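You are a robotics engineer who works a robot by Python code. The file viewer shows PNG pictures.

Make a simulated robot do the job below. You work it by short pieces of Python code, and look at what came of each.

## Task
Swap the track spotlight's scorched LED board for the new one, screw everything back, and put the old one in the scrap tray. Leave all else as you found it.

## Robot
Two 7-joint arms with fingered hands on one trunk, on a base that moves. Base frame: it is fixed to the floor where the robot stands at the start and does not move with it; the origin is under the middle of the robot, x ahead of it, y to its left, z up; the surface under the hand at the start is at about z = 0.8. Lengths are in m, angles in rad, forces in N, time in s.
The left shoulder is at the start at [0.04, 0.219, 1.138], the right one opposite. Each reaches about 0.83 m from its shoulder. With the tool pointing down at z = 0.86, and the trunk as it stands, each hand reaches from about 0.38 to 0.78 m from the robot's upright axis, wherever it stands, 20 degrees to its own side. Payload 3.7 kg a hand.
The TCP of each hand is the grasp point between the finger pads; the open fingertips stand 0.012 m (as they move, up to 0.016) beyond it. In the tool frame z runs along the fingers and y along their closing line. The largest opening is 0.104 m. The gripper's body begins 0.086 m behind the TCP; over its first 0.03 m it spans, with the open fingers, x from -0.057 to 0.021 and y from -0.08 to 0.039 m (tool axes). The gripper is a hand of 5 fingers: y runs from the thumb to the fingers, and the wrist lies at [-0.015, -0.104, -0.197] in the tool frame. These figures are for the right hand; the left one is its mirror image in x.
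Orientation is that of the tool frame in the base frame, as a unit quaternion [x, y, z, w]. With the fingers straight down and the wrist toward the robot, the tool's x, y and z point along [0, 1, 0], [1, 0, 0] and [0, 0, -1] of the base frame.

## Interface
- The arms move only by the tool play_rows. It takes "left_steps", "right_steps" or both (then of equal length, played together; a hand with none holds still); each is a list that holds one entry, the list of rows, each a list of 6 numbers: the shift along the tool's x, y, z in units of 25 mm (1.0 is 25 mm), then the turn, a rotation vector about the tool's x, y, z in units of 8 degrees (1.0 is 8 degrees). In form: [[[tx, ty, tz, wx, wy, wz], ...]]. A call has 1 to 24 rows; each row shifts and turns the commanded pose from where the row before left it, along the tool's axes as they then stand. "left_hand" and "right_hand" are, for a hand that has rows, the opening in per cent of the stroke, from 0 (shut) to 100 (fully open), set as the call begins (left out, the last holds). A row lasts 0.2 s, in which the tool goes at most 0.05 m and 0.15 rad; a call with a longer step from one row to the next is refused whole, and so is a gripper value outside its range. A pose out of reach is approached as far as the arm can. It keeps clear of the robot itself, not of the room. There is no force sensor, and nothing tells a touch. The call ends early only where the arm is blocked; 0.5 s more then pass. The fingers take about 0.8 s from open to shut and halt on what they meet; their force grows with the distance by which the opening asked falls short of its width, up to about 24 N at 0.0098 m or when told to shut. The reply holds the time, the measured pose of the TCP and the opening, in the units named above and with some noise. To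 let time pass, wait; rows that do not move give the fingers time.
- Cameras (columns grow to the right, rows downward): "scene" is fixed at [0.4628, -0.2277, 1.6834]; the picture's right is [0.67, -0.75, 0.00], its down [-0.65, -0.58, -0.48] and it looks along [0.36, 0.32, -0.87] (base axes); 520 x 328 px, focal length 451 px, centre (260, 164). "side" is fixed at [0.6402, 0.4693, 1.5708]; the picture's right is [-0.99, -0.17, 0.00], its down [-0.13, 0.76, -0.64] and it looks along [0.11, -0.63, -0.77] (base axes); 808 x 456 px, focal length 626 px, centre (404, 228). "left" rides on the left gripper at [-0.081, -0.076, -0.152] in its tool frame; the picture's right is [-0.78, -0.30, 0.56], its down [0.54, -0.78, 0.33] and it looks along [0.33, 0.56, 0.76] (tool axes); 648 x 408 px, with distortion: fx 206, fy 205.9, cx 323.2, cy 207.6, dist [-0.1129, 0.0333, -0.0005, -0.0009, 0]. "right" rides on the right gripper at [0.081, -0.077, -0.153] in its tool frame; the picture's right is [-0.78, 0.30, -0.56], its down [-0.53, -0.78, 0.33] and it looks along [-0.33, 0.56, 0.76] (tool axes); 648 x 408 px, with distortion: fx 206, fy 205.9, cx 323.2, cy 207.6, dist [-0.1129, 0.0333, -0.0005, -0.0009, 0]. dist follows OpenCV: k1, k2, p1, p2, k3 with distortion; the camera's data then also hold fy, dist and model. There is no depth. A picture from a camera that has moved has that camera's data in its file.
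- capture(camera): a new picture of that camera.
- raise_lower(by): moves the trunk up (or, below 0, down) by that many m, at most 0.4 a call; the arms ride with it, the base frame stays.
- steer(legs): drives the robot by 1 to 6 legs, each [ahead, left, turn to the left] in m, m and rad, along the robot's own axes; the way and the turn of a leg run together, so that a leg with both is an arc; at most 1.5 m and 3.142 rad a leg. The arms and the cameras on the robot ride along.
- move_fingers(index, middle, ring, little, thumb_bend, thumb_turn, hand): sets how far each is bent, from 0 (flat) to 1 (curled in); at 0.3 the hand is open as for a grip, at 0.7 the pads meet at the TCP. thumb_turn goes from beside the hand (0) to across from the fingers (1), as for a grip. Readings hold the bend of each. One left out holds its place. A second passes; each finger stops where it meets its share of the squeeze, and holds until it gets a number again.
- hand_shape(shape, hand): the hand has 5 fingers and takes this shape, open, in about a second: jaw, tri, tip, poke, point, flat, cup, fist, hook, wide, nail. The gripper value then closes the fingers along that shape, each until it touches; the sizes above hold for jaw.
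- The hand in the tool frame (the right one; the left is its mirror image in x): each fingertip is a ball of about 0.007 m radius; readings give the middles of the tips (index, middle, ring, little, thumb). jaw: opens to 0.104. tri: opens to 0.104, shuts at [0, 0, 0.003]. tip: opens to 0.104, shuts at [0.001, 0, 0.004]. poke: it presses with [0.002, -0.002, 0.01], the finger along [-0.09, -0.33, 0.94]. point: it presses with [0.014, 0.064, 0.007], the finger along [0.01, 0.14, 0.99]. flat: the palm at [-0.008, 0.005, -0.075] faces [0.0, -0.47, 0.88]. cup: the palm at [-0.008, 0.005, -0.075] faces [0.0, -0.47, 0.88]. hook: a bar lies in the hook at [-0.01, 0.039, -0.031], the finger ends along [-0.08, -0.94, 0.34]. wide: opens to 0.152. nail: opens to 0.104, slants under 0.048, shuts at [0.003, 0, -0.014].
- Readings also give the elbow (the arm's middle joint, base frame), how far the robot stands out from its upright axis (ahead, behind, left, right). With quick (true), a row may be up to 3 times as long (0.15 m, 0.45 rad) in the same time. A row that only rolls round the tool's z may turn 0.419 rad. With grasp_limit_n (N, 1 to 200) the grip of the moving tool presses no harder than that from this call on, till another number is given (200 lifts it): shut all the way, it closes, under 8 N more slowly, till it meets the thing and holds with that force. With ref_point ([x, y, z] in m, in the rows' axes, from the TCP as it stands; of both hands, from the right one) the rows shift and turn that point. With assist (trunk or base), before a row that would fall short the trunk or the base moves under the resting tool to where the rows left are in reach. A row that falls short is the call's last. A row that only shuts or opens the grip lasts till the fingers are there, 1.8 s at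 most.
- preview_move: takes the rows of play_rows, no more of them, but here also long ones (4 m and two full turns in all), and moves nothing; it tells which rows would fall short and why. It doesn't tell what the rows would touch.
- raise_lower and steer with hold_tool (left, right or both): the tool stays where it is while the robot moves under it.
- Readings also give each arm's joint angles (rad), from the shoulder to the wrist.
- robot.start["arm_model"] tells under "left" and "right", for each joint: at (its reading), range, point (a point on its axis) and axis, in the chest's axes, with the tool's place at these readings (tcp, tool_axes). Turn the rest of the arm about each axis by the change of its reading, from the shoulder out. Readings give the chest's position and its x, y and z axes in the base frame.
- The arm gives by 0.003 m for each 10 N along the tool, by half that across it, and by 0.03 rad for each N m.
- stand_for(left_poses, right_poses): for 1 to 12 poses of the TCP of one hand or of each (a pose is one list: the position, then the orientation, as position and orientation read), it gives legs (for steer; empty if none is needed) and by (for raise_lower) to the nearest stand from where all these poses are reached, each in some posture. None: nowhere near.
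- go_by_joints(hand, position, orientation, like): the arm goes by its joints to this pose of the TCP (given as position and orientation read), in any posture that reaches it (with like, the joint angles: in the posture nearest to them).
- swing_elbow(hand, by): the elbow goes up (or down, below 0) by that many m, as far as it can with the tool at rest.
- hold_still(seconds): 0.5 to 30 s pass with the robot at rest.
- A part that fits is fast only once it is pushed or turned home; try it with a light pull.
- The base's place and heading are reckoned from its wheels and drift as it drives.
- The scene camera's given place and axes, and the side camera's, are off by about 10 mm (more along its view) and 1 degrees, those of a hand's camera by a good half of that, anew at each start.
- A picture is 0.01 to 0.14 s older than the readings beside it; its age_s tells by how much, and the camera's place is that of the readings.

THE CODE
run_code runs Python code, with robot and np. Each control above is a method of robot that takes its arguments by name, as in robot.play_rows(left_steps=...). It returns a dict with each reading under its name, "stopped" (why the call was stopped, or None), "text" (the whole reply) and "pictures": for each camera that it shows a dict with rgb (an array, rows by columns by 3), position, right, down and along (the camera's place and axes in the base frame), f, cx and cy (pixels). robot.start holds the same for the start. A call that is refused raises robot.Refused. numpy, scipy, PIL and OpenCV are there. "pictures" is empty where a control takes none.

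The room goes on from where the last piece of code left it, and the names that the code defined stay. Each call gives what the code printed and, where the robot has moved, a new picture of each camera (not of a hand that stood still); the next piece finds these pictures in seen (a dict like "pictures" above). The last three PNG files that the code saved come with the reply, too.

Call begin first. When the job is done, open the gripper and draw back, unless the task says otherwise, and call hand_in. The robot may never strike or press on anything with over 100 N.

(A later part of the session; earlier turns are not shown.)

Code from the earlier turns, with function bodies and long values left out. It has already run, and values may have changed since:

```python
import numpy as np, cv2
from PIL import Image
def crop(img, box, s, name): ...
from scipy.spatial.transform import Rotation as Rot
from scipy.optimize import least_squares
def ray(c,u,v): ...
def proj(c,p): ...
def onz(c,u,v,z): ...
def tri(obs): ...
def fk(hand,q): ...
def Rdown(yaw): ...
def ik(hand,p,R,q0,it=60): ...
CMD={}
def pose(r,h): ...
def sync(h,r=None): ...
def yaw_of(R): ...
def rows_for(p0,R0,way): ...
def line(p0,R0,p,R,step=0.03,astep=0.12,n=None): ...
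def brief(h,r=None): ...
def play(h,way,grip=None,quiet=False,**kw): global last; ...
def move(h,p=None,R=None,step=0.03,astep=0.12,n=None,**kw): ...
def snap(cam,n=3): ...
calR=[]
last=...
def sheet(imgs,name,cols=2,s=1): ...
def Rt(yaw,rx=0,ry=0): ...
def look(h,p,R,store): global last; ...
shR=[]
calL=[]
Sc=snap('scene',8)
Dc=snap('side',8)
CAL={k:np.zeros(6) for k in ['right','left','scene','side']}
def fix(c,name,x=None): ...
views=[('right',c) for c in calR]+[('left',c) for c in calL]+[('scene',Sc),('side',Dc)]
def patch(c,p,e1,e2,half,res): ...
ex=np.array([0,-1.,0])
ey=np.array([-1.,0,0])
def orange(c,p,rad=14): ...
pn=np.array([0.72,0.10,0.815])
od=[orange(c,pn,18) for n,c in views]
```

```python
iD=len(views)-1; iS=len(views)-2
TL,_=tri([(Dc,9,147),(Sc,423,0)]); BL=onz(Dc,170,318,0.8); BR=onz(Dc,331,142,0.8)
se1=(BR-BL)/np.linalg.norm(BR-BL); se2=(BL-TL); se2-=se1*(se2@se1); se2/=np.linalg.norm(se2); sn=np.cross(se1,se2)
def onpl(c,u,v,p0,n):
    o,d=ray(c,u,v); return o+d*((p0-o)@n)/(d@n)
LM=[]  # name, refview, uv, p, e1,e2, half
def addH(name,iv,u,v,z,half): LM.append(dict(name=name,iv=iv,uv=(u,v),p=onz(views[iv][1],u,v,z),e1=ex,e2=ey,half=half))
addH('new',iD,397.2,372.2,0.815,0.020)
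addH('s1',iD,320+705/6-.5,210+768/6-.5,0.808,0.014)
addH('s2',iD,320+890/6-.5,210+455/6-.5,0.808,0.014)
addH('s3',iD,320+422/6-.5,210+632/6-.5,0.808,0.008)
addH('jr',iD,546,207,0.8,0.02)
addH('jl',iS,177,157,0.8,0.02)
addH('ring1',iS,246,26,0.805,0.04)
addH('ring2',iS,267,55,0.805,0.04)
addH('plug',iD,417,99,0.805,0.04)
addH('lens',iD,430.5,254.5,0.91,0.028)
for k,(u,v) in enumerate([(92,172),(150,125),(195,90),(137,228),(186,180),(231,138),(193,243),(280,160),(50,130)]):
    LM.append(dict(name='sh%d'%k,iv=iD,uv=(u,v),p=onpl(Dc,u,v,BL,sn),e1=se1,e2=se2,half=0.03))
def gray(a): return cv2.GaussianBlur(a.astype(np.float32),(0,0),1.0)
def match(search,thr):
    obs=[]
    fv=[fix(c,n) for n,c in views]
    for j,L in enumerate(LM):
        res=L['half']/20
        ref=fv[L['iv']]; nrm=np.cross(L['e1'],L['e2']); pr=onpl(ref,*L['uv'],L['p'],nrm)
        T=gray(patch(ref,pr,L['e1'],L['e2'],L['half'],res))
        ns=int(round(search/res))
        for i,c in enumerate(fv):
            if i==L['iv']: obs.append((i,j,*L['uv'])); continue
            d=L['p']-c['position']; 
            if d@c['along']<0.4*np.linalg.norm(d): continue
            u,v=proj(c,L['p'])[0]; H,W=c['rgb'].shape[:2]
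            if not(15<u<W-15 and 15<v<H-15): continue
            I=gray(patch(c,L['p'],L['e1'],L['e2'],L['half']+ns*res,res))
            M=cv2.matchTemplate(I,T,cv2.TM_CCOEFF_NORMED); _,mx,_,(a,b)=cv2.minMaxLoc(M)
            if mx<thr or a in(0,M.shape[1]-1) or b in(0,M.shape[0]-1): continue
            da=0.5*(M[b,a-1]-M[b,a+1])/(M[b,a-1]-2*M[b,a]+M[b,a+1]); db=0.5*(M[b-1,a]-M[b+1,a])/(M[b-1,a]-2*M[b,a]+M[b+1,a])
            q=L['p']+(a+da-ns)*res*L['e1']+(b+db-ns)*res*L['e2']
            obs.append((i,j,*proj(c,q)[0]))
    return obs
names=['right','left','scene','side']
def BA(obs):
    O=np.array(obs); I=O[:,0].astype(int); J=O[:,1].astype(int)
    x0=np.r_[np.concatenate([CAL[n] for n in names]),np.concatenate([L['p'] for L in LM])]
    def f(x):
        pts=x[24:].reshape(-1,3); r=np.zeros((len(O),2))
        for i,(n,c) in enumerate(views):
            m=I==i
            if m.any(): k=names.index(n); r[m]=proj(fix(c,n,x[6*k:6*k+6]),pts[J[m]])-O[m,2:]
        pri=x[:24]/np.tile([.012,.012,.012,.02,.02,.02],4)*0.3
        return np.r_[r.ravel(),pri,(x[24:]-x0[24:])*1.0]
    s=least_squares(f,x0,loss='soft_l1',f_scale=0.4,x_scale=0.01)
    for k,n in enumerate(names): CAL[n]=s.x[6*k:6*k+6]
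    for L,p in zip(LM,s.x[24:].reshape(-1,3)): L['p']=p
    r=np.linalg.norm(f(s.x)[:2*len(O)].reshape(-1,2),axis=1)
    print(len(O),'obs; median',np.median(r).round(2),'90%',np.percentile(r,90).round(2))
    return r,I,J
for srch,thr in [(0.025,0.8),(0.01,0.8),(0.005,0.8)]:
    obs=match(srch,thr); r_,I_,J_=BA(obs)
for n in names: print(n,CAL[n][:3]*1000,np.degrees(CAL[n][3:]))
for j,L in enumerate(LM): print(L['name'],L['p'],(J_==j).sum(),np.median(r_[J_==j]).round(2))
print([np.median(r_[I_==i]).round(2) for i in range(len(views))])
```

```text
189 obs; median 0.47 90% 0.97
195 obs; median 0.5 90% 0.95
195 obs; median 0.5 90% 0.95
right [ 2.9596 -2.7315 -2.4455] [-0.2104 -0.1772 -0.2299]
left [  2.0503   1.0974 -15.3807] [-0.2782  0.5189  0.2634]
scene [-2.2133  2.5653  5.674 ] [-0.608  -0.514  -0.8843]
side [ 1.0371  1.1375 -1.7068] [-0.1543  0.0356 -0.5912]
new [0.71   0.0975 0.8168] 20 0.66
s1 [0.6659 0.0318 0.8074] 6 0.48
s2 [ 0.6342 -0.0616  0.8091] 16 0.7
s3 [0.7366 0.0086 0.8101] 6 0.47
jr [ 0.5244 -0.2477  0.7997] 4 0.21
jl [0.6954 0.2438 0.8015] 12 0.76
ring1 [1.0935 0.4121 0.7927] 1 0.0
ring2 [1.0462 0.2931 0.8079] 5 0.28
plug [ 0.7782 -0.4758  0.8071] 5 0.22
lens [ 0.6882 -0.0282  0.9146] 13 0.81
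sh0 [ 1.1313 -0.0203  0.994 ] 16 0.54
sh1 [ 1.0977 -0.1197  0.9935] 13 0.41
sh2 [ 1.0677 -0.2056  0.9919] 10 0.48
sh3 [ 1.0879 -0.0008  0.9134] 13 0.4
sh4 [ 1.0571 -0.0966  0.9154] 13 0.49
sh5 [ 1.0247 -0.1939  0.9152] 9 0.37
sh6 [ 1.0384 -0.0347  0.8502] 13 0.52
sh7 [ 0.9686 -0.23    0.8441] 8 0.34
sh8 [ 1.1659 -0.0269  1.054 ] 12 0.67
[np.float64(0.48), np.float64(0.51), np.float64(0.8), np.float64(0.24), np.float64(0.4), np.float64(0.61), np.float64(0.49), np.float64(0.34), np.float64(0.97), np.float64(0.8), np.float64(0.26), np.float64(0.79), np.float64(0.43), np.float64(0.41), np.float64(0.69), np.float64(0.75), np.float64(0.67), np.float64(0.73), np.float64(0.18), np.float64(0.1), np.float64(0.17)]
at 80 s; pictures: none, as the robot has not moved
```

```python
def BA2(obs,intr=True,perview=False,sp=0.0007,sa=0.002):
    O=np.array(obs); I=O[:,0].astype(int); J=O[:,1].astype(int); nv=len(views)-2; nl=len(LM)
    x0=np.r_[np.concatenate([CAL[n][:6] for n in names]),np.concatenate([L['p'] for L in LM]),np.zeros(8),np.zeros(6*nv if perview else 0)]
    def cam(x,i):
        n,c=views[i]; k=names.index(n); xx=x[6*k:6*k+6].copy()
        if perview and i<nv: xx+=x[24+3*nl+8+6*i:][:6]
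        d=fix(c,n,xx)
        if k<2 and intr:
            a=x[24+3*nl+4*k:][:4]; d['f']=c['f']*(1+a[0]); d['fy']=c['fy']*(1+a[0]); d['cx']=c['cx']+a[1]*200; d['cy']=c['cy']+a[2]*200; d['dist']=c['dist']+np.array([a[3],0,0,0,0])
        return d
    def f(x):
        pts=x[24:24+3*nl].reshape(-1,3); r=np.zeros((len(O),2))
        for i in range(len(views)):
            m=I==i
            if m.any(): r[m]=proj(cam(x,i),pts[J[m]])-O[m,2:]
        pri=x[:24]/np.tile([.012,.012,.012,.02,.02,.02],4)*0.3
        pv=x[24+3*nl+8:]/np.tile([sp]*3+[sa]*3,nv)*0.25 if perview else []
        return np.r_[r.ravel(),pri,(x[24:24+3*nl]-x0[24:24+3*nl]),x[24+3*nl:][:8]*10,pv]
    s=least_squares(f,x0,loss='soft_l1',f_scale=0.4,x_scale=0.01,max_nfev=25)
    r=np.linalg.norm(f(s.x)[:2*len(O)].reshape(-1,2),axis=1)
    print('median',np.median(r).round(2),'90%',np.percentile(r,90).round(2))
    for k,n in enumerate(names): print(n,s.x[6*k:6*k+3]*1000,np.degrees(s.x[6*k+3:6*k+6]))
    print('intr',s.x[24+3*nl:][:8]*np.array([1,200,200,1]*2)); pts=s.x[24:24+3*nl].reshape(-1,3); print(pts[[0,1,2,4,5,9]])
    if perview:
        pv=s.x[24+3*nl+8:].reshape(-1,6); print(np.c_[pv[:,:3]*1000,np.degrees(pv[:,3:])].round(2))
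    return s.x,[cam(s.x,i) for i in range(len(views))]
xa,_=BA2(obs,True,False)
xb,fvb=BA2(obs,True,True)
```

```text
median 0.46 90% 0.98
right [ 2.0536 -4.6781 -5.0665] [ 0.1979 -0.0238 -0.287 ]
left [  2.4422  -0.2797 -12.4945] [-0.1307  0.5565  0.2996]
scene [-3.8936  1.7252  5.9976] [-0.6627 -0.4045 -0.8504]
side [ 0.7216  0.9176 -1.6607] [-0.1887  0.0477 -0.5382]
intr [ 0.006   0.0539 -2.6531  0.0033 -0.0086  0.2009 -1.4714  0.0018]
[[ 0.7101  0.0976  0.8163]
 [ 0.6662  0.0318  0.8065]
 [ 0.6345 -0.0613  0.8089]
 [ 0.5245 -0.247   0.7994]
 [ 0.6954  0.2432  0.8019]
 [ 0.6883 -0.0276  0.9148]]
median 0.07 90% 0.2
right [ 1.4607 -3.3931 -3.1066] [-0.0027 -0.0612 -0.268 ]
left [  2.2719   0.2603 -16.6572] [-0.0516  0.1869  0.3181]
scene [-3.2925  4.1289  7.1266] [-0.5162 -0.456  -0.9002]
side [3.2486 1.3027 0.5244] [-0.1649 -0.0986 -0.447 ]
intr [ 0.0018 -0.4348 -1.2007  0.0011  0.0028 -1.0238 -1.2547  0.0006]
[[ 0.71    0.0975  0.8168]
 [ 0.6662  0.0323  0.8087]
 [ 0.6344 -0.0614  0.809 ]
 [ 0.5253 -0.2447  0.801 ]
 [ 0.6953  0.2435  0.8018]
 [ 0.6881 -0.0279  0.9146]]
[[ 0.39 -0.08 -0.59  0.06  0.02  0.  ]
 [ 0.21  0.21 -0.39  0.02  0.03 -0.1 ]
 [-0.36 -0.41 -0.46 -0.05 -0.12  0.  ]
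 [-0.17 -0.16 -0.2   0.03 -0.02  0.03]
 [-0.02  0.13 -0.06 -0.03  0.02  0.01]
 [-0.5   0.36  0.59  0.03 -0.07  0.  ]
 [ 0.42 -0.65 -0.09 -0.02  0.06  0.05]
 [ 0.23  0.06  0.28 -0.02  0.04 -0.07]
 [-0.85  0.57 -0.11 -0.03 -0.09 -0.01]
 [ 0.93 -0.12  1.08  0.02  0.06 -0.  ]
 [-0.25  0.04  0.19 -0.    0.04  0.07]
 [ 0.51 -0.27 -0.88 -0.04  0.06 -0.01]
 [-0.59  0.73 -0.03 -0.02  0.    0.06]
 [ 0.45 -0.07  0.49 -0.03  0.03 -0.04]
 [-0.22  0.92 -0.13 -0.11  0.   -0.04]
 [-0.17 -1.14  0.13  0.17 -0.07 -0.02]
 [ 0.8  -0.47  0.18  0.    0.07  0.02]
 [-0.88  0.28 -0.87 -0.01 -0.05  0.02]
 [ 0.07 -0.02  0.93  0.07 -0.04  0.  ]]
at 80 s; pictures: none, as the robot has not moved
```

```python
xb,FV=BA2(obs,False,True)
for k,n in enumerate(names): CAL[n]=xb[6*k:6*k+6].copy()
for L,p in zip(LM,xb[24:24+3*len(LM)].reshape(-1,3)): L['p']=p
def circ(c0,r,n=90,a0=0,a1=360):
    a=np.radians(np.linspace(a0,a1,n,endpoint=(a1-a0<360))); return np.array(c0)+r*np.c_[np.cos(a),np.sin(a),0*a]
def zoom(c,p,half,curves=(),size=500,gain=1.0,gamma=1.0):
    u,v=proj(c,p)[0]; d=np.linalg.norm(np.array(p)-c['position'])
    hp=max(np.linalg.norm(proj(c,np.array(p)+half*np.array(c[k]))[0]-[u,v]) for k in('right','down'))
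    s=size/(2*hp); M=np.array([[s,0,size/2-s*u],[0,s,size/2-s*v]])
    im=cv2.warpAffine(c['rgb'],M,(size,size),flags=cv2.INTER_CUBIC)
    if gain!=1 or gamma!=1: im=np.clip(255*(im/255.)**gamma*gain,0,255).astype(np.uint8)
    cols=[(255,0,0),(0,255,0),(0,200,255),(255,0,255),(255,255,0),(255,255,255)]
    for k,cv in enumerate(curves):
        for q in proj(c,cv)*s+M[:,2]: cv2.circle(im,(int(q[0]*16),int(q[1]*16)),14,cols[k%6],-1,cv2.LINE_AA,4)
    return im
def sample(c,uv):
    uv=uv.astype(np.float32); return cv2.remap(c['rgb'].astype(np.float32),uv[...,0],uv[...,1],cv2.INTER_CUBIC)
def edgepts(c,c0,r,chan,sign,w=0.002,n=72,a0=0,a1=360,minG=4):
    a=np.radians(np.linspace(a0,a1,n,endpoint=False)); rr=r+np.linspace(-w,w,41)
    pts=np.array(c0)+np.stack([np.outer(np.cos(a),rr),np.outer(np.sin(a),rr),np.zeros((n,41))],-1)
    uv=proj(c,pts.reshape(-1,3)).reshape(n,41,2); s=sample(c,uv)@np.array(chan,float)
    g=cv2.GaussianBlur(np.gradient(s,axis=1)*sign,(7,1),1.5); out=[]
    for i in range(n):
        k=np.argmax(g[i])
        if 2<k<38 and g[i,k]*10>minG: out.append(uv[i,k])
    return np.array(out)
def fitcirc(cams,c0,r,chan,sign,w=0.002,fixz=False,fixr=False,it=3,verbose=True,**kw):
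    x=np.r_[c0,r].astype(float)
    for _ in range(it):
        E=[]
        for c in cams:
            e=edgepts(c,x[:3],x[3],chan,sign,w,**kw)
            if len(e): E.append((c['position'],np.array([ray(c,*q)[1] for q in e])))
        def f(y):
            out=[]
            for o,d in E:
                p=o+d*((y[2]-o[2])/d[:,2])[:,None]; out.append((np.linalg.norm(p[:,:2]-y[:2],axis=1)-y[3])*1000)
            return np.r_[np.concatenate(out),(y[2]-c0[2])*(1e6 if fixz else 0),(y[3]-r)*(1e6 if fixr else 0)]
        s=least_squares(f,x,loss='cauchy',f_scale=0.25,x_scale=0.001); x=s.x
    if verbose: print('circle',np.round(x,5),'n',len(s.fun),'med',np.median(np.abs(s.fun)).round(2))
    return x
use=[FV[i] for i in [0,1,2,3,4,5,6,8,10,11,12,13,14,15,16,18,19,20]]
bi=fitcirc(use,[0.688,-0.028,0.9146],0.023,[1,0,-1],1,w=0.003)
bo=fitcirc(use,[0.688,-0.028,0.9146],0.031,[1,0,-1],-1,w=0.002)
nb=fitcirc([FV[i] for i in range(21) if i!=16],[0.71,0.0975,0.8168],0.020,[0,0,1],-1,w=0.003)
sheet([zoom(FV[i],[0.688,-0.028,0.87],0.07,[circ(bi[:3],bi[3],40),circ(bo[:3],bo[3],40)],size=700,gamma=0.6) for i in [6,8,15,20]],'a.png')
```

```text
median 0.1 90% 0.25
right [ 2.0535 -2.6738 -2.5325] [-0.2119 -0.0314 -0.2582]
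left [  2.8616   0.8447 -15.6198] [-0.2842  0.3586  0.3096]
scene [-2.4457  4.812   7.1986] [-0.4755 -0.5163 -0.9556]
side [2.92   2.1977 0.494 ] [-0.0973 -0.0696 -0.4665]
intr [ 0. -0.  0. -0.  0. -0. -0.  0.]
[[ 0.71    0.0974  0.8168]
 [ 0.6661  0.0322  0.809 ]
 [ 0.6342 -0.0616  0.809 ]
 [ 0.5251 -0.2453  0.8011]
 [ 0.6955  0.2442  0.8008]
 [ 0.6879 -0.0278  0.9149]]
[[ 0.44 -0.14 -0.87  0.05  0.01  0.01]
 [ 0.25  0.11 -0.5   0.04  0.05 -0.13]
 [-0.5  -0.35 -0.33 -0.06 -0.13 -0.  ]
 [-0.26 -0.17 -0.24  0.   -0.02  0.06]
 [-0.02  0.16 -0.02 -0.05  0.01  0.03]
 [-0.15  0.62  0.48  0.07 -0.1  -0.02]
 [ 0.31 -0.74 -0.4  -0.03  0.1   0.05]
 [ 0.18  0.12  0.55 -0.01  0.05 -0.09]
 [-1.14  0.36  0.04 -0.06 -0.04  0.01]
 [ 1.1  -0.04  1.41  0.04  0.02 -0.03]
 [-0.25  0.02  0.23  0.01  0.03  0.1 ]
 [ 0.54 -0.21 -0.85 -0.02  0.06  0.  ]
 [-0.62  0.84 -0.07 -0.01  0.02  0.03]
 [ 0.47 -0.06  0.65 -0.02  0.03 -0.04]
 [-0.22  0.86 -0.51 -0.12 -0.01 -0.07]
 [-0.13 -1.61  0.3   0.09 -0.06 -0.01]
 [ 1.02 -0.42  0.23  0.01  0.04  0.04]
 [-1.    0.42 -0.41  0.   -0.03  0.02]
 [-0.03 -0.16  0.52  0.06 -0.05  0.02]]
circle [ 0.6884 -0.0272  0.9139  0.0222] n 1298 med 0.32
circle [ 0.6886 -0.0273  0.9155  0.0287] n 1255 med 0.38
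circle [0.7099 0.0973 0.8163 0.0191] n 1442 med 0.3
at 80 s; pictures: a.png
```

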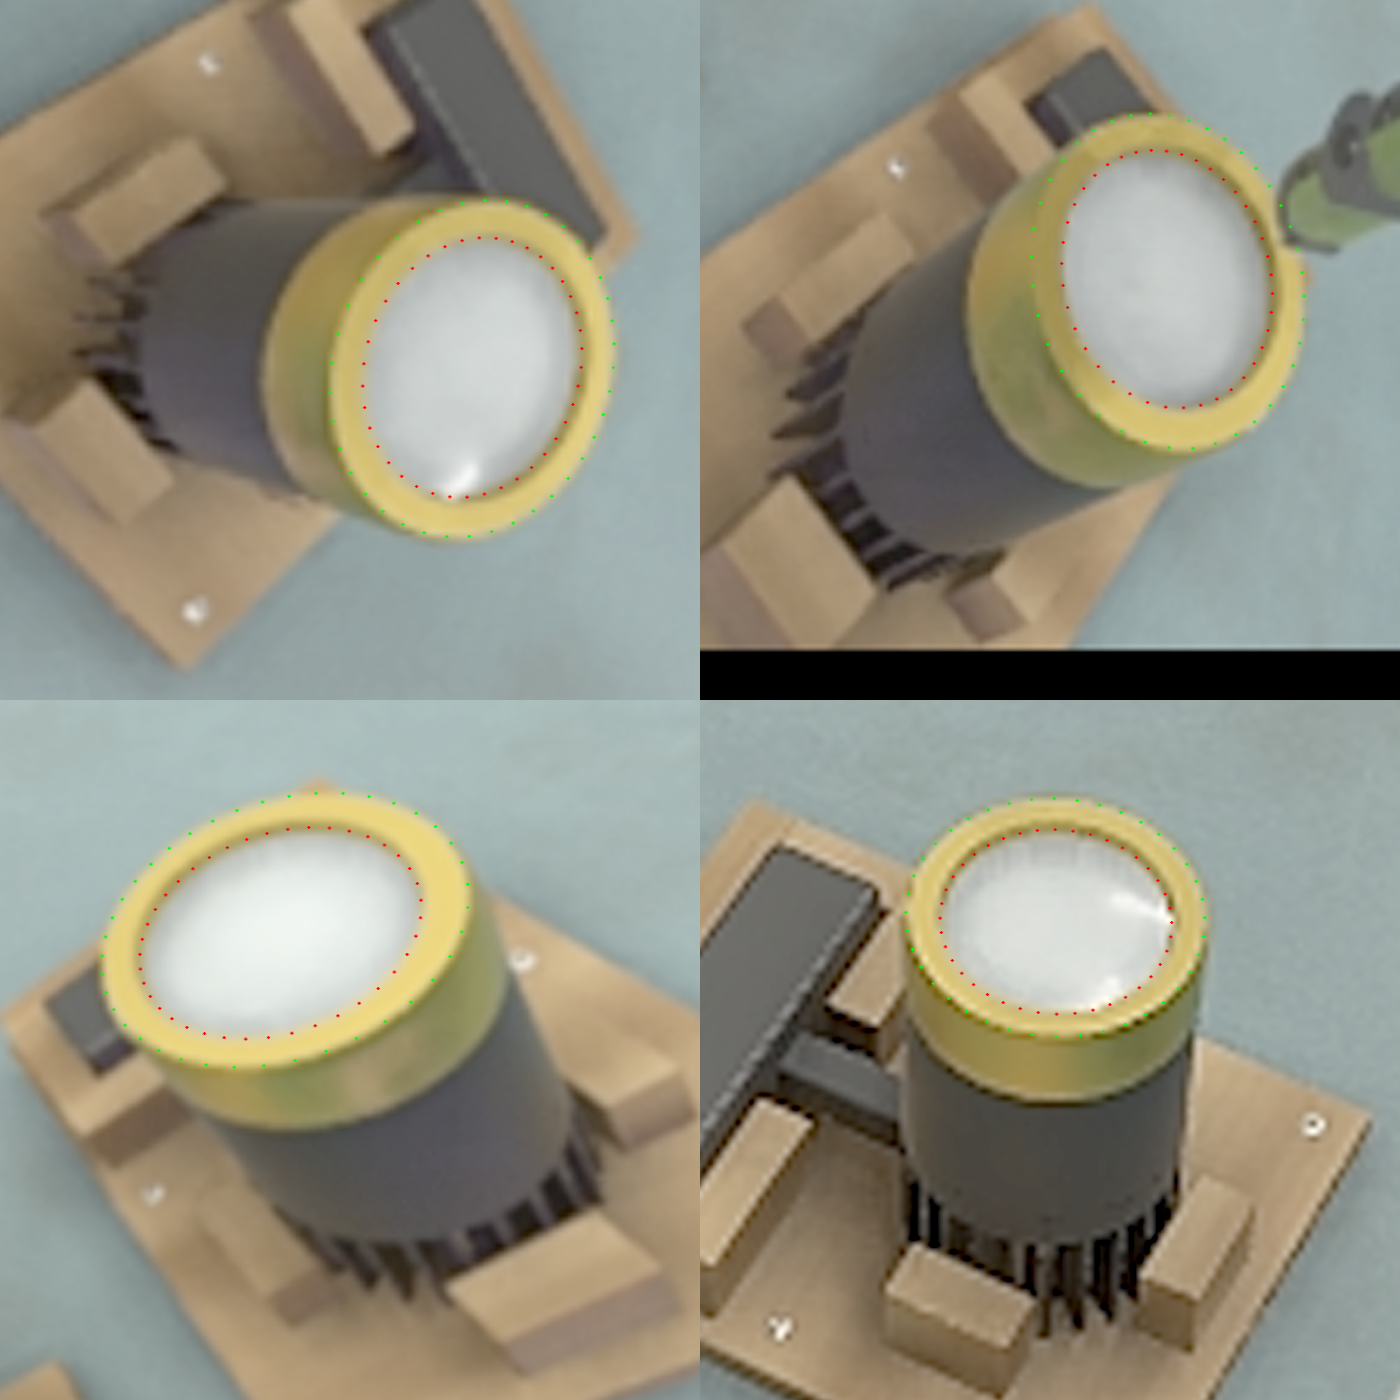

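```python
AX=np.array([0.6885,-0.0272])
def unwrap(c,ax,r,z0,z1,res=0.0002,span=75,gamma=0.5,a_c=None):
    d=c['position'][:2]-ax; ac=np.arctan2(d[1],d[0]) if a_c is None else np.radians(a_c)
    a=ac+np.arange(-np.radians(span),np.radians(span),res/r); z=np.arange(z1,z0,-res)
    A,Z=np.meshgrid(a,z); pts=np.stack([ax[0]+r*np.cos(A),ax[1]+r*np.sin(A),Z],-1)
    uv=proj(c,pts.reshape(-1,3)).reshape(*A.shape,2); im=np.clip(sample(c,uv),0,255)
    im=(255*(im/255)**gamma).astype(np.uint8).copy()
    for zz in np.arange(np.ceil(z0*200)/200,z1,0.005):
        y=int(round((z1-zz)/res)); cv2.line(im,(0,y),(10,y),(255,0,0),1); cv2.putText(im,'%.0f'%(zz*1000),(12,y+4),0,0.35,(255,0,0),1)
    return im
sheet([unwrap(FV[i],AX,0.029,0.805,0.92) for i in [20,15,8,6]],'a.png',cols=4)
# rectified sheet
def rect(c,u0,u1,v0,v1,res):
    a=np.arange(u0,u1,res); b=np.arange(v0,v1,res); A,B=np.meshgrid(a,b)
    pts=SP0+A[...,None]*se1+B[...,None]*se2
    return np.clip(sample(c,proj(c,pts.reshape(-1,3)).reshape(*A.shape,2)),0,255)
ps=np.array([L['p'] for L in LM[10:]]); cen=ps.mean(0); sn=np.linalg.svd(ps-cen)[2][2]
se1=np.cross([0,0,1],sn); se1/=np.linalg.norm(se1); se1*=np.sign(se1@(BR-BL)); se2=np.cross(sn,se1); se2*=-np.sign(se2[2]); SP0=LM[10]['p']
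ims=[rect(FV[i],-0.06,0.37,-0.06,0.15,0.0003) for i in [20,19,9]]
Image.fromarray(np.vstack(ims[:2]).astype(np.uint8)).save('b.png')
```

```text
at 80 s; pictures: a.png, b.png
```

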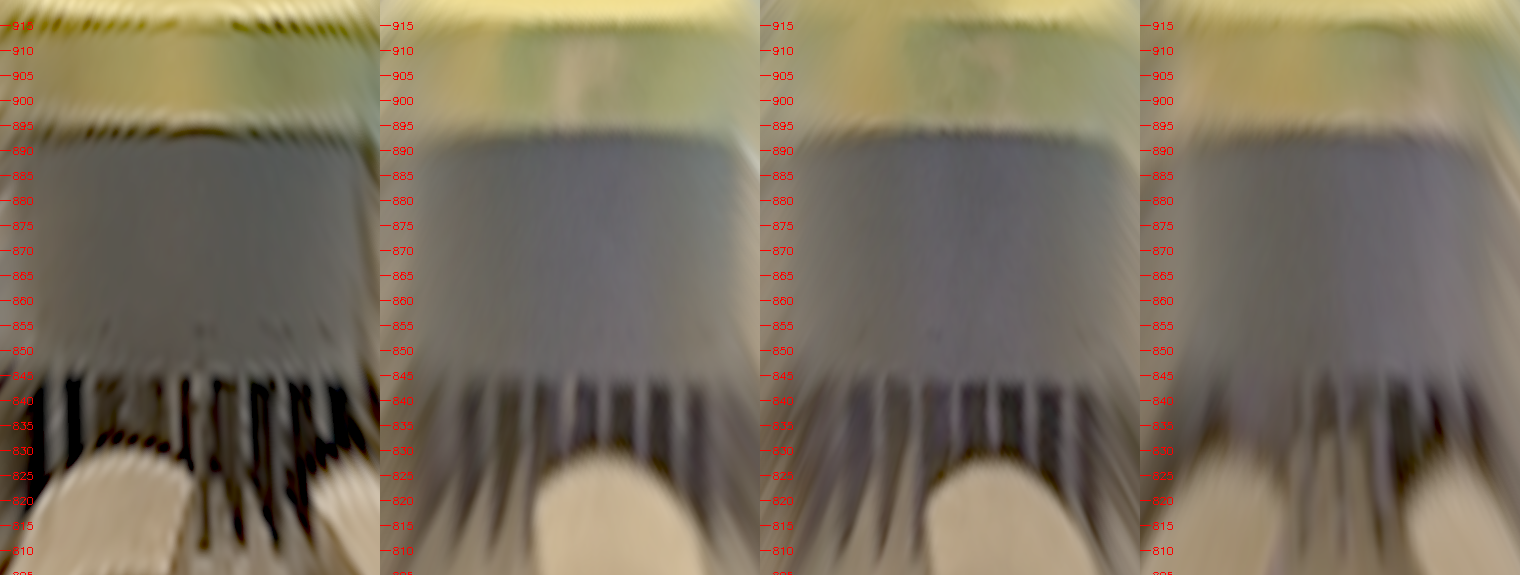

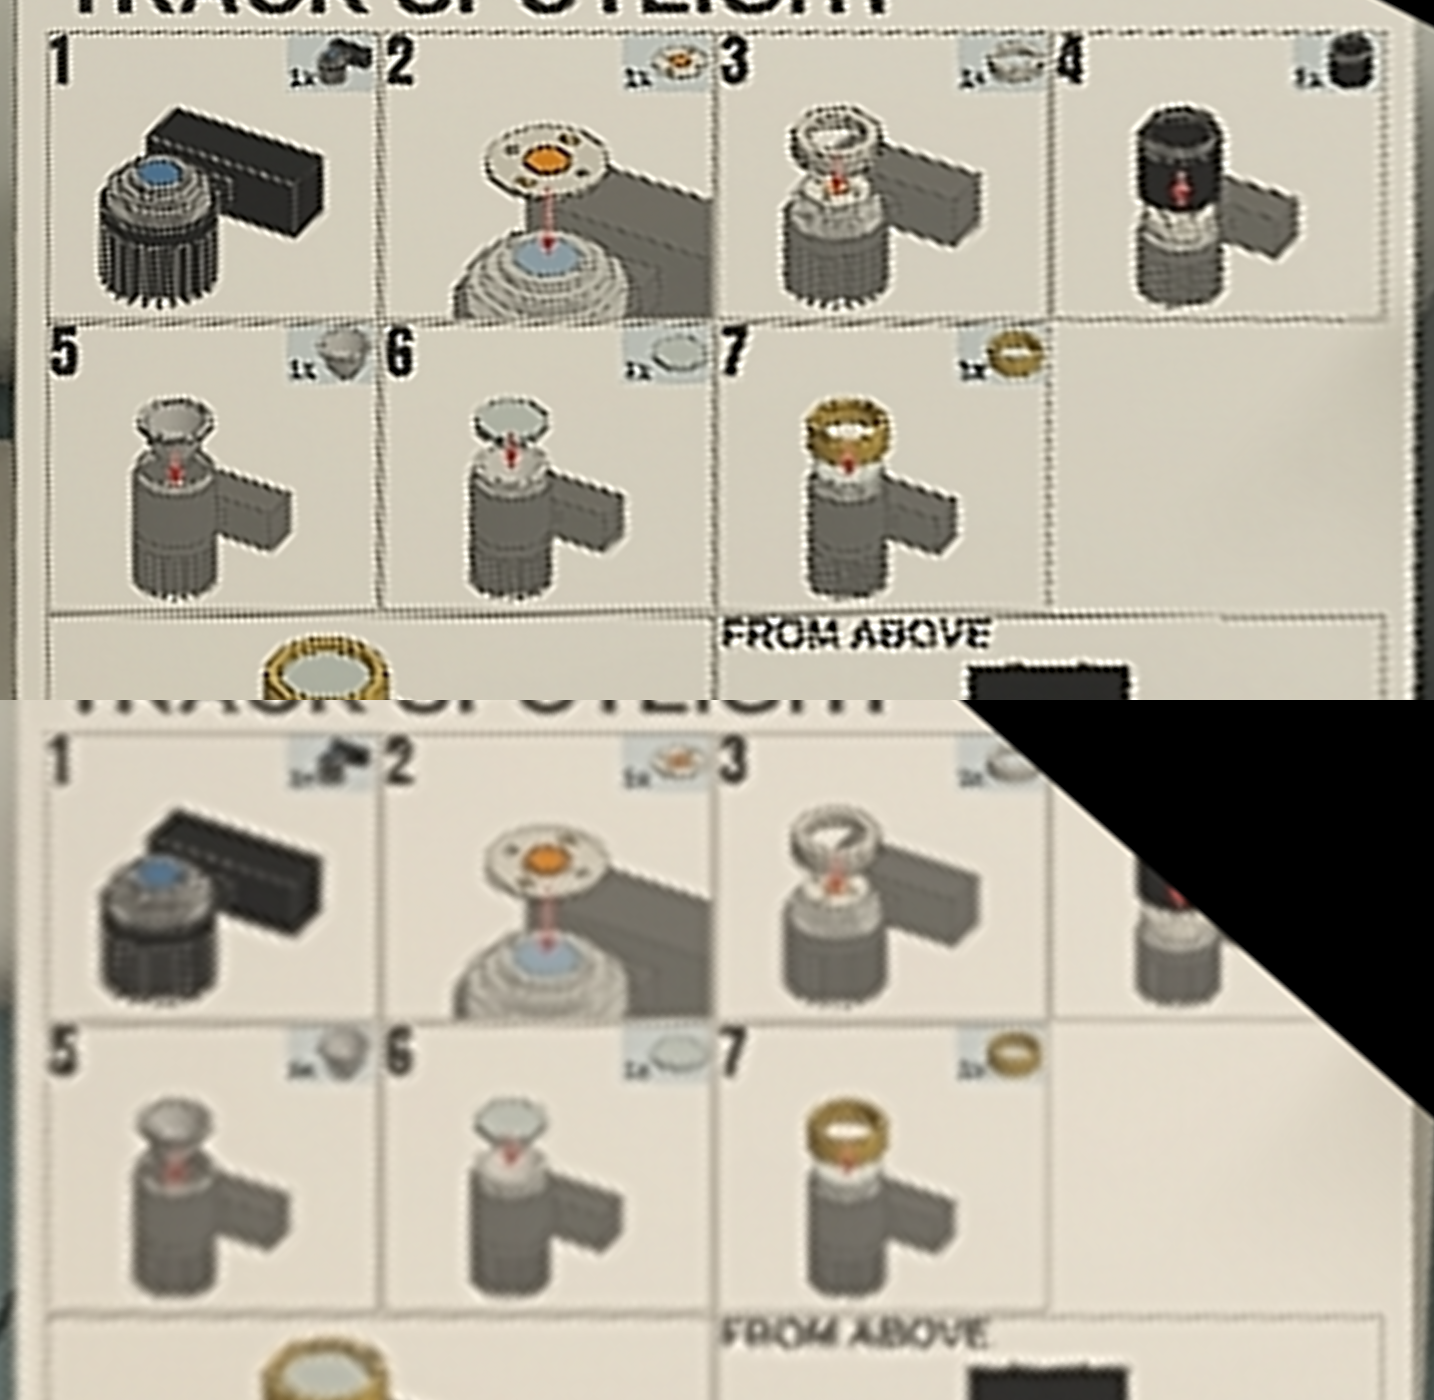

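```python
move('right',[0.68,-0.16,0.98],0)
def grip(h,g,n=1,**kw):
    global last
    last=robot.play_rows(**{h+'_steps':[[[0]*6]*n],h+'_hand':g},**kw)
    return last
ims=[]
for shp,gs in [('tri',[100,75,55,40]),('nail',[60,46,38,30]),('tip',[55,38])]:
    last=robot.hand_shape(shape=shp,hand='right')
    for g in gs:
        grip('right',g); print(shp,g,last['right_finger_gap'],last['right_bend'],last['right_fingertips'])
        if (shp,g) in [('tri',55),('nail',38),('tip',38)]:
            c=fix(snap('side',2),'side'); p,R=pose(last,'right'); ims.append(zoom(c,p+[0,0,0.03],0.09,[p+np.array(last['right_fingertips'])@R.T]))
            c=fix(snap('right',2),'right'); ims.append(zoom(c,p+[0,0,0.02],0.07,[p+np.array(last['right_fingertips'])@R.T]))
sheet(ims,'a.png')
last=robot.hand_shape(shape='tri',hand='right')
```

```text
r t=81.6 p=[ 0.6798 -0.1603  0.9784] yaw=0.1 err_mm=[-0.2 -0.3 -1.6] err_deg=[-0.1  0.1  0.1] gap=0.1039 stop=None
tri 100 0.102 [0.31, 0.3, 0.95, 0.96, 0.3, 0.97] [[0.0078, 0.0591, 0.0027], [-0.0094, 0.0591, 0.0041], [-0.0254, -0.0083, -0.0564], [-0.0359, -0.0095, -0.0605], [-0.0001, -0.0601, 0.0021]]
tri 75 0.079 [0.4, 0.4, 0.95, 0.96, 0.4, 0.99] [[0.0087, 0.0456, 0.0035], [-0.0077, 0.0464, 0.0038], [-0.0247, -0.0066, -0.0554], [-0.0368, -0.0086, -0.062], [-0.0002, -0.0463, 0.0029]]
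tri 55 0.0559 [0.48, 0.48, 0.95, 0.96, 0.49, 1.0] [[0.0094, 0.0351, 0.0039], [-0.008, 0.0345, 0.0047], [-0.0247, -0.0066, -0.0554], [-0.0363, -0.0077, -0.0611], [-0.0002, -0.0358, 0.0028]]
tri 40 0.042 [0.54, 0.54, 0.95, 0.96, 0.53, 1.0] [[0.0089, 0.0286, 0.0035], [-0.0092, 0.028, 0.0036], [-0.0246, -0.0075, -0.0559], [-0.0362, -0.0078, -0.0631], [-0.0001, -0.0288, 0.0035]]
nail 60 0.0644 [0.52, 0.94, 0.96, 0.97, 0.45, 1.0] [[0.0002, 0.0327, -0.0003], [-0.0088, -0.0044, -0.0479], [-0.0246, -0.0063, -0.0569], [-0.036, -0.0089, -0.0622], [0.0012, -0.0339, -0.003]]
nail 46 0.0453 [0.62, 0.94, 0.96, 0.97, 0.39, 1.0] [[0.0003, 0.0298, -0.0124], [-0.0088, -0.0044, -0.0479], [-0.0244, -0.007, -0.0559], [-0.036, -0.0089, -0.0622], [0.0012, -0.0291, -0.0137]]
nail 38 0.0396 [0.66, 0.93, 0.95, 0.96, 0.43, 1.0] [[0.002, 0.0259, -0.014], [-0.0089, -0.0036, -0.0469], [-0.0245, -0.0079, -0.0539], [-0.0373, -0.0077, -0.0611], [0.0024, -0.0274, -0.0151]]
nail 30 0.0298 [0.7, 0.93, 0.95, 0.96, 0.5, 1.0] [[0.0019, 0.0216, -0.013], [-0.0089, -0.0036, -0.0469], [-0.0245, -0.0079, -0.0539], [-0.0357, -0.0076, -0.063], [0.0024, -0.0229, -0.0149]]
tip 55 0.0566 [0.48, 0.93, 0.95, 0.96, 0.47, 1.0] [[0.0001, 0.0352, 0.004], [-0.0089, -0.0036, -0.0469], [-0.0245, -0.0079, -0.0539], [-0.0368, -0.0076, -0.0601], [-0.0012, -0.037, 0.0025]]
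tip 38 0.038 [0.54, 0.93, 0.95, 0.96, 0.56, 1.0] [[-0.0002, 0.0275, 0.0042], [-0.0089, -0.0036, -0.0469], [-0.0245, -0.0079, -0.0539], [-0.0361, -0.0072, -0.0608], [0.0004, -0.0281, 0.0034]]
at 98 s; pictures: scene, right, side, a.png
```

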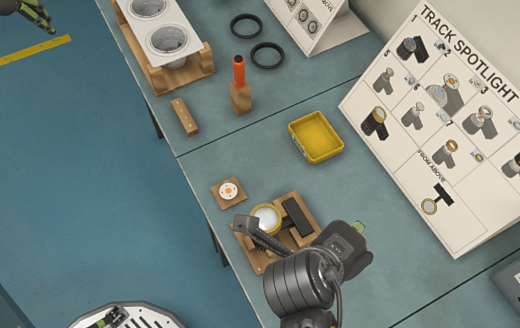

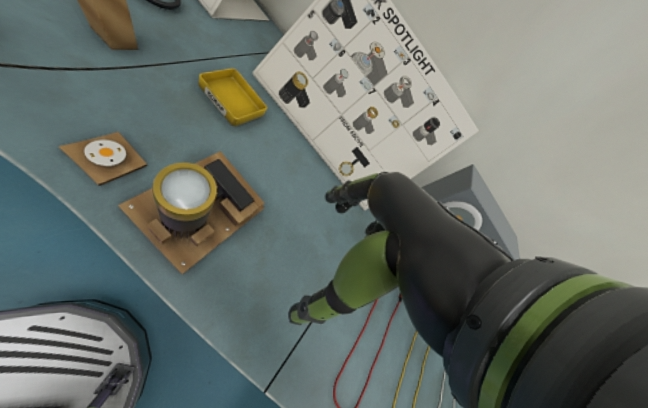

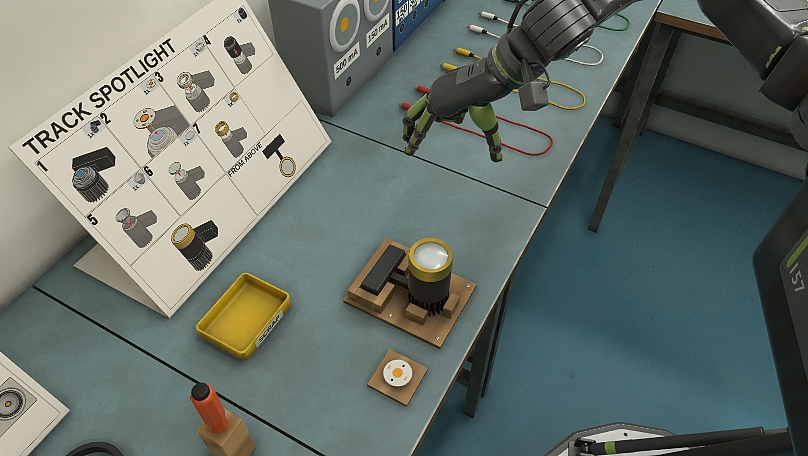

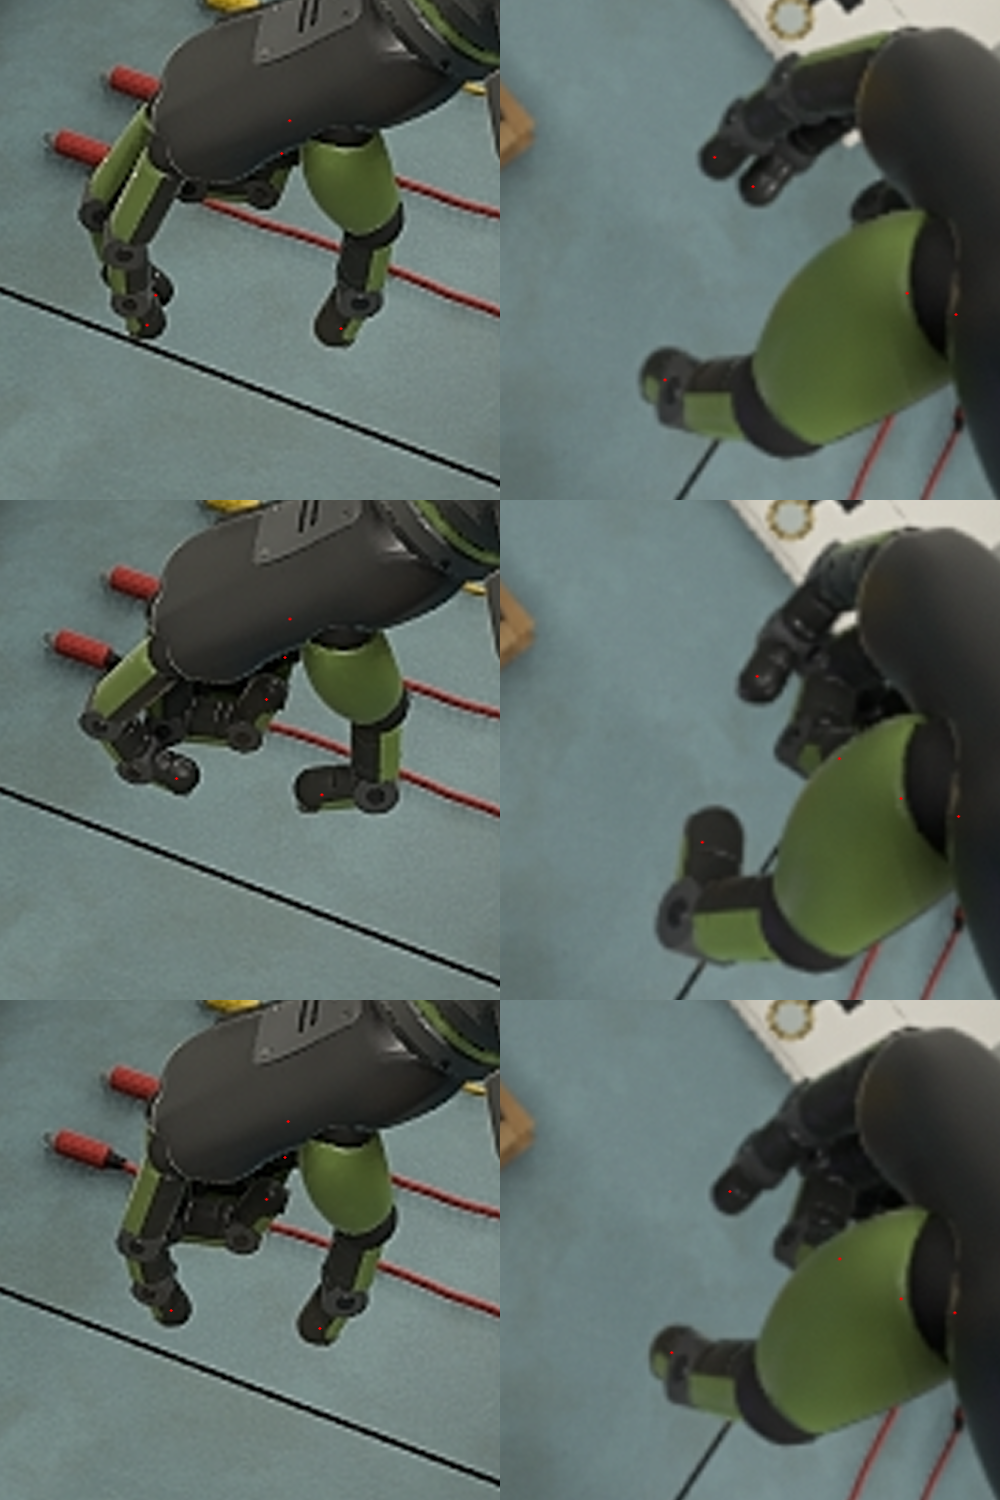

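```python
def A(z,dx=0,dy=0): return np.array([AX[0]+dx,AX[1]+dy,z])
def shot(cam,n=2): return fix(snap(cam,n),cam)
def tips(h='right'):
    p,R=pose(last,h); return p+np.array(last[h+'_fingertips'])@R.T
move('right',A(0.97),-30,grip=85)
move('right',A(0.92),step=0.015)
move('right',A(0.886),step=0.008)
last=robot.hold_still(seconds=0.5); brief('right'); print(last['right_joint angles'],last['right_fingertips'])
print(robot.preview_move(right_steps=[[[0,0,0,0,0,-1.5]]*16])['text'])
cs=[shot('side'),shot('right'),shot('scene')]
sheet([zoom(c,A(0.89),0.08,[tips()],size=600,gamma=0.7) for c in cs],'a.png',cols=3)
```

```text
r t=99.3 p=[ 0.6878 -0.0276  0.9684] yaw=-30.0 err_mm=[-0.7 -0.4 -1.6] err_deg=[-0.2 -0.1  0. ] gap=0.0917 stop=None
r t=100.6 p=[ 0.6877 -0.0285  0.9205] yaw=-29.9 err_mm=[-0.8 -1.3  0.5] err_deg=[-0.2 -0.1  0.1] gap=0.0906 stop=None
r t=102.0 p=[ 0.6887 -0.0278  0.8843] yaw=-29.9 err_mm=[ 0.2 -0.6 -1.7] err_deg=[-0.3 -0.2  0.1] gap=0.0906 stop=None
r t=102.5 p=[ 0.6887 -0.0274  0.8845] yaw=-29.9 err_mm=[ 0.2 -0.2 -1.5] err_deg=[-0.3 -0.2  0.1] gap=0.0906 stop=None
[1.531, 0.56, -1.712, 2.002, 0.876, -1.702, 1.97] [[0.0096, 0.0518, 0.0042], [-0.0096, 0.0512, 0.0035], [-0.0247, -0.007, -0.0559], [-0.036, -0.0077, -0.0617], [0.0001, -0.0524, 0.0034]]
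every row is in reach
right fingertips at the last pose, as now bent (base frame): [[0.637, -0.02, 0.882], [0.643, -0.003, 0.882], [0.703, -0.006, 0.942], [0.707, 0.004, 0.948], [0.738, -0.043, 0.883]]
at 102 s; pictures: scene, right, side, a.png
```

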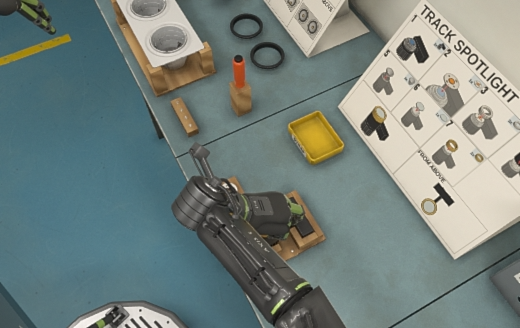

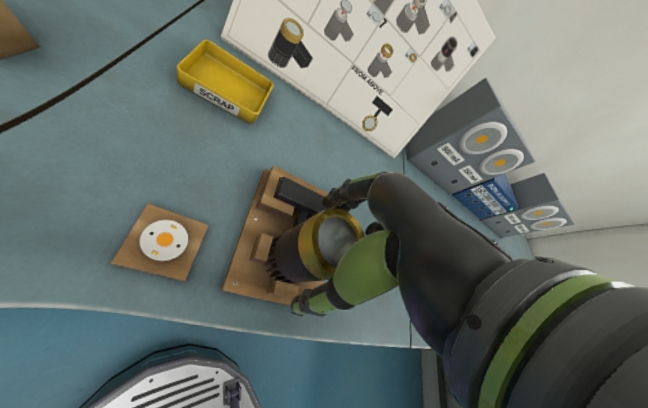

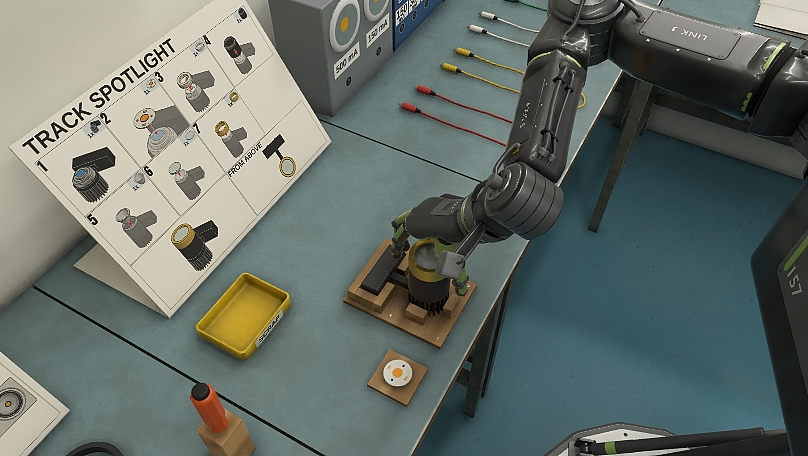

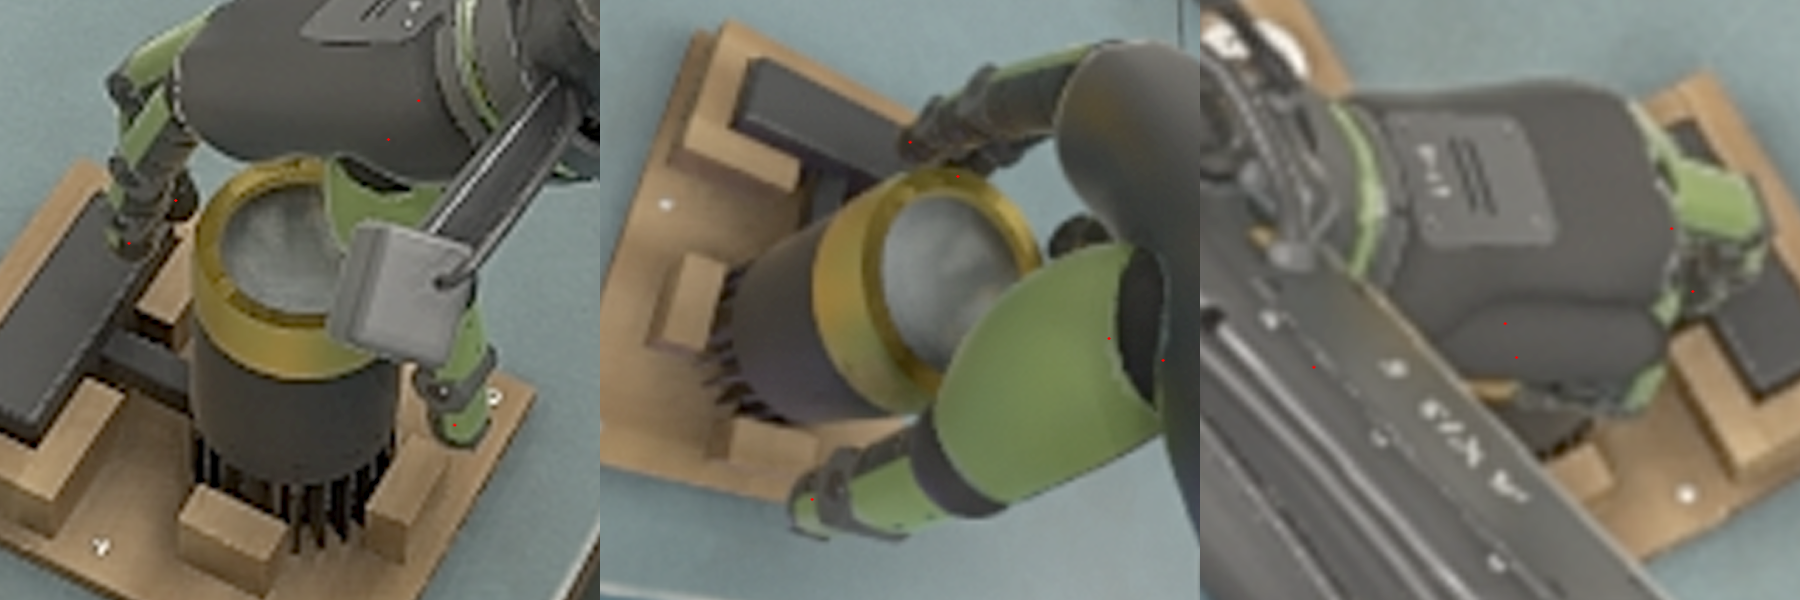

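```python
print('screwdriver top',tri([(FV[20],201,391),(FV[19],239,59)]))
last=robot.hand_shape(shape='fist',hand='left')
RL=Rot.from_euler('z',-25,degrees=True).as_matrix()@Rot.from_euler('y',-45,degrees=True).as_matrix()@Rdown(0)
way=line(*CMD['left'],[0.72,0.22,1.02],RL); way+=line(*way[-1],[0.745,0.135,0.885],RL,step=0.02)
print(robot.preview_move(left_steps=[rows_for(*CMD['left'],way)])['text'])
play('left',way)
print(last['left_joint angles'],last['left_elbow']); brief('right')
cs=[shot('left')]; print(cs[0]['position'])
sheet([zoom(c,A(0.87),0.075,[tips()],size=800,gamma=0.7) for c in cs],'a.png',cols=1)
```

```text
screwdriver top (array([0.8882, 0.2301, 0.9717]), [0.0007, 0.0007])
every row is in reach
left fingertips at the last pose, as now bent (base frame): [[0.706, 0.146, 0.919], [0.708, 0.162, 0.919], [0.711, 0.178, 0.918], [0.713, 0.191, 0.921], [0.737, 0.103, 0.923]]
l t=109.0 p=[0.7442 0.1369 0.8858] yaw=-24.8 err_mm=[-0.8  1.9  0.8] err_deg=[-0.   0.2  0.1] gap=0.0001 stop=None
[1.054, 0.733, -1.616, 2.016, -0.483, -0.892, 1.686] [0.4727, 0.5126, 1.0151]
r t=109.0 p=[ 0.6888 -0.0281  0.8843] yaw=-29.9 err_mm=[ 0.3 -0.9 -1.7] err_deg=[-0.2 -0.1  0.1] gap=0.0906 stop=None
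[0.5483 0.1287 0.9392]
at 109 s; pictures: scene, left, side, a.png
```

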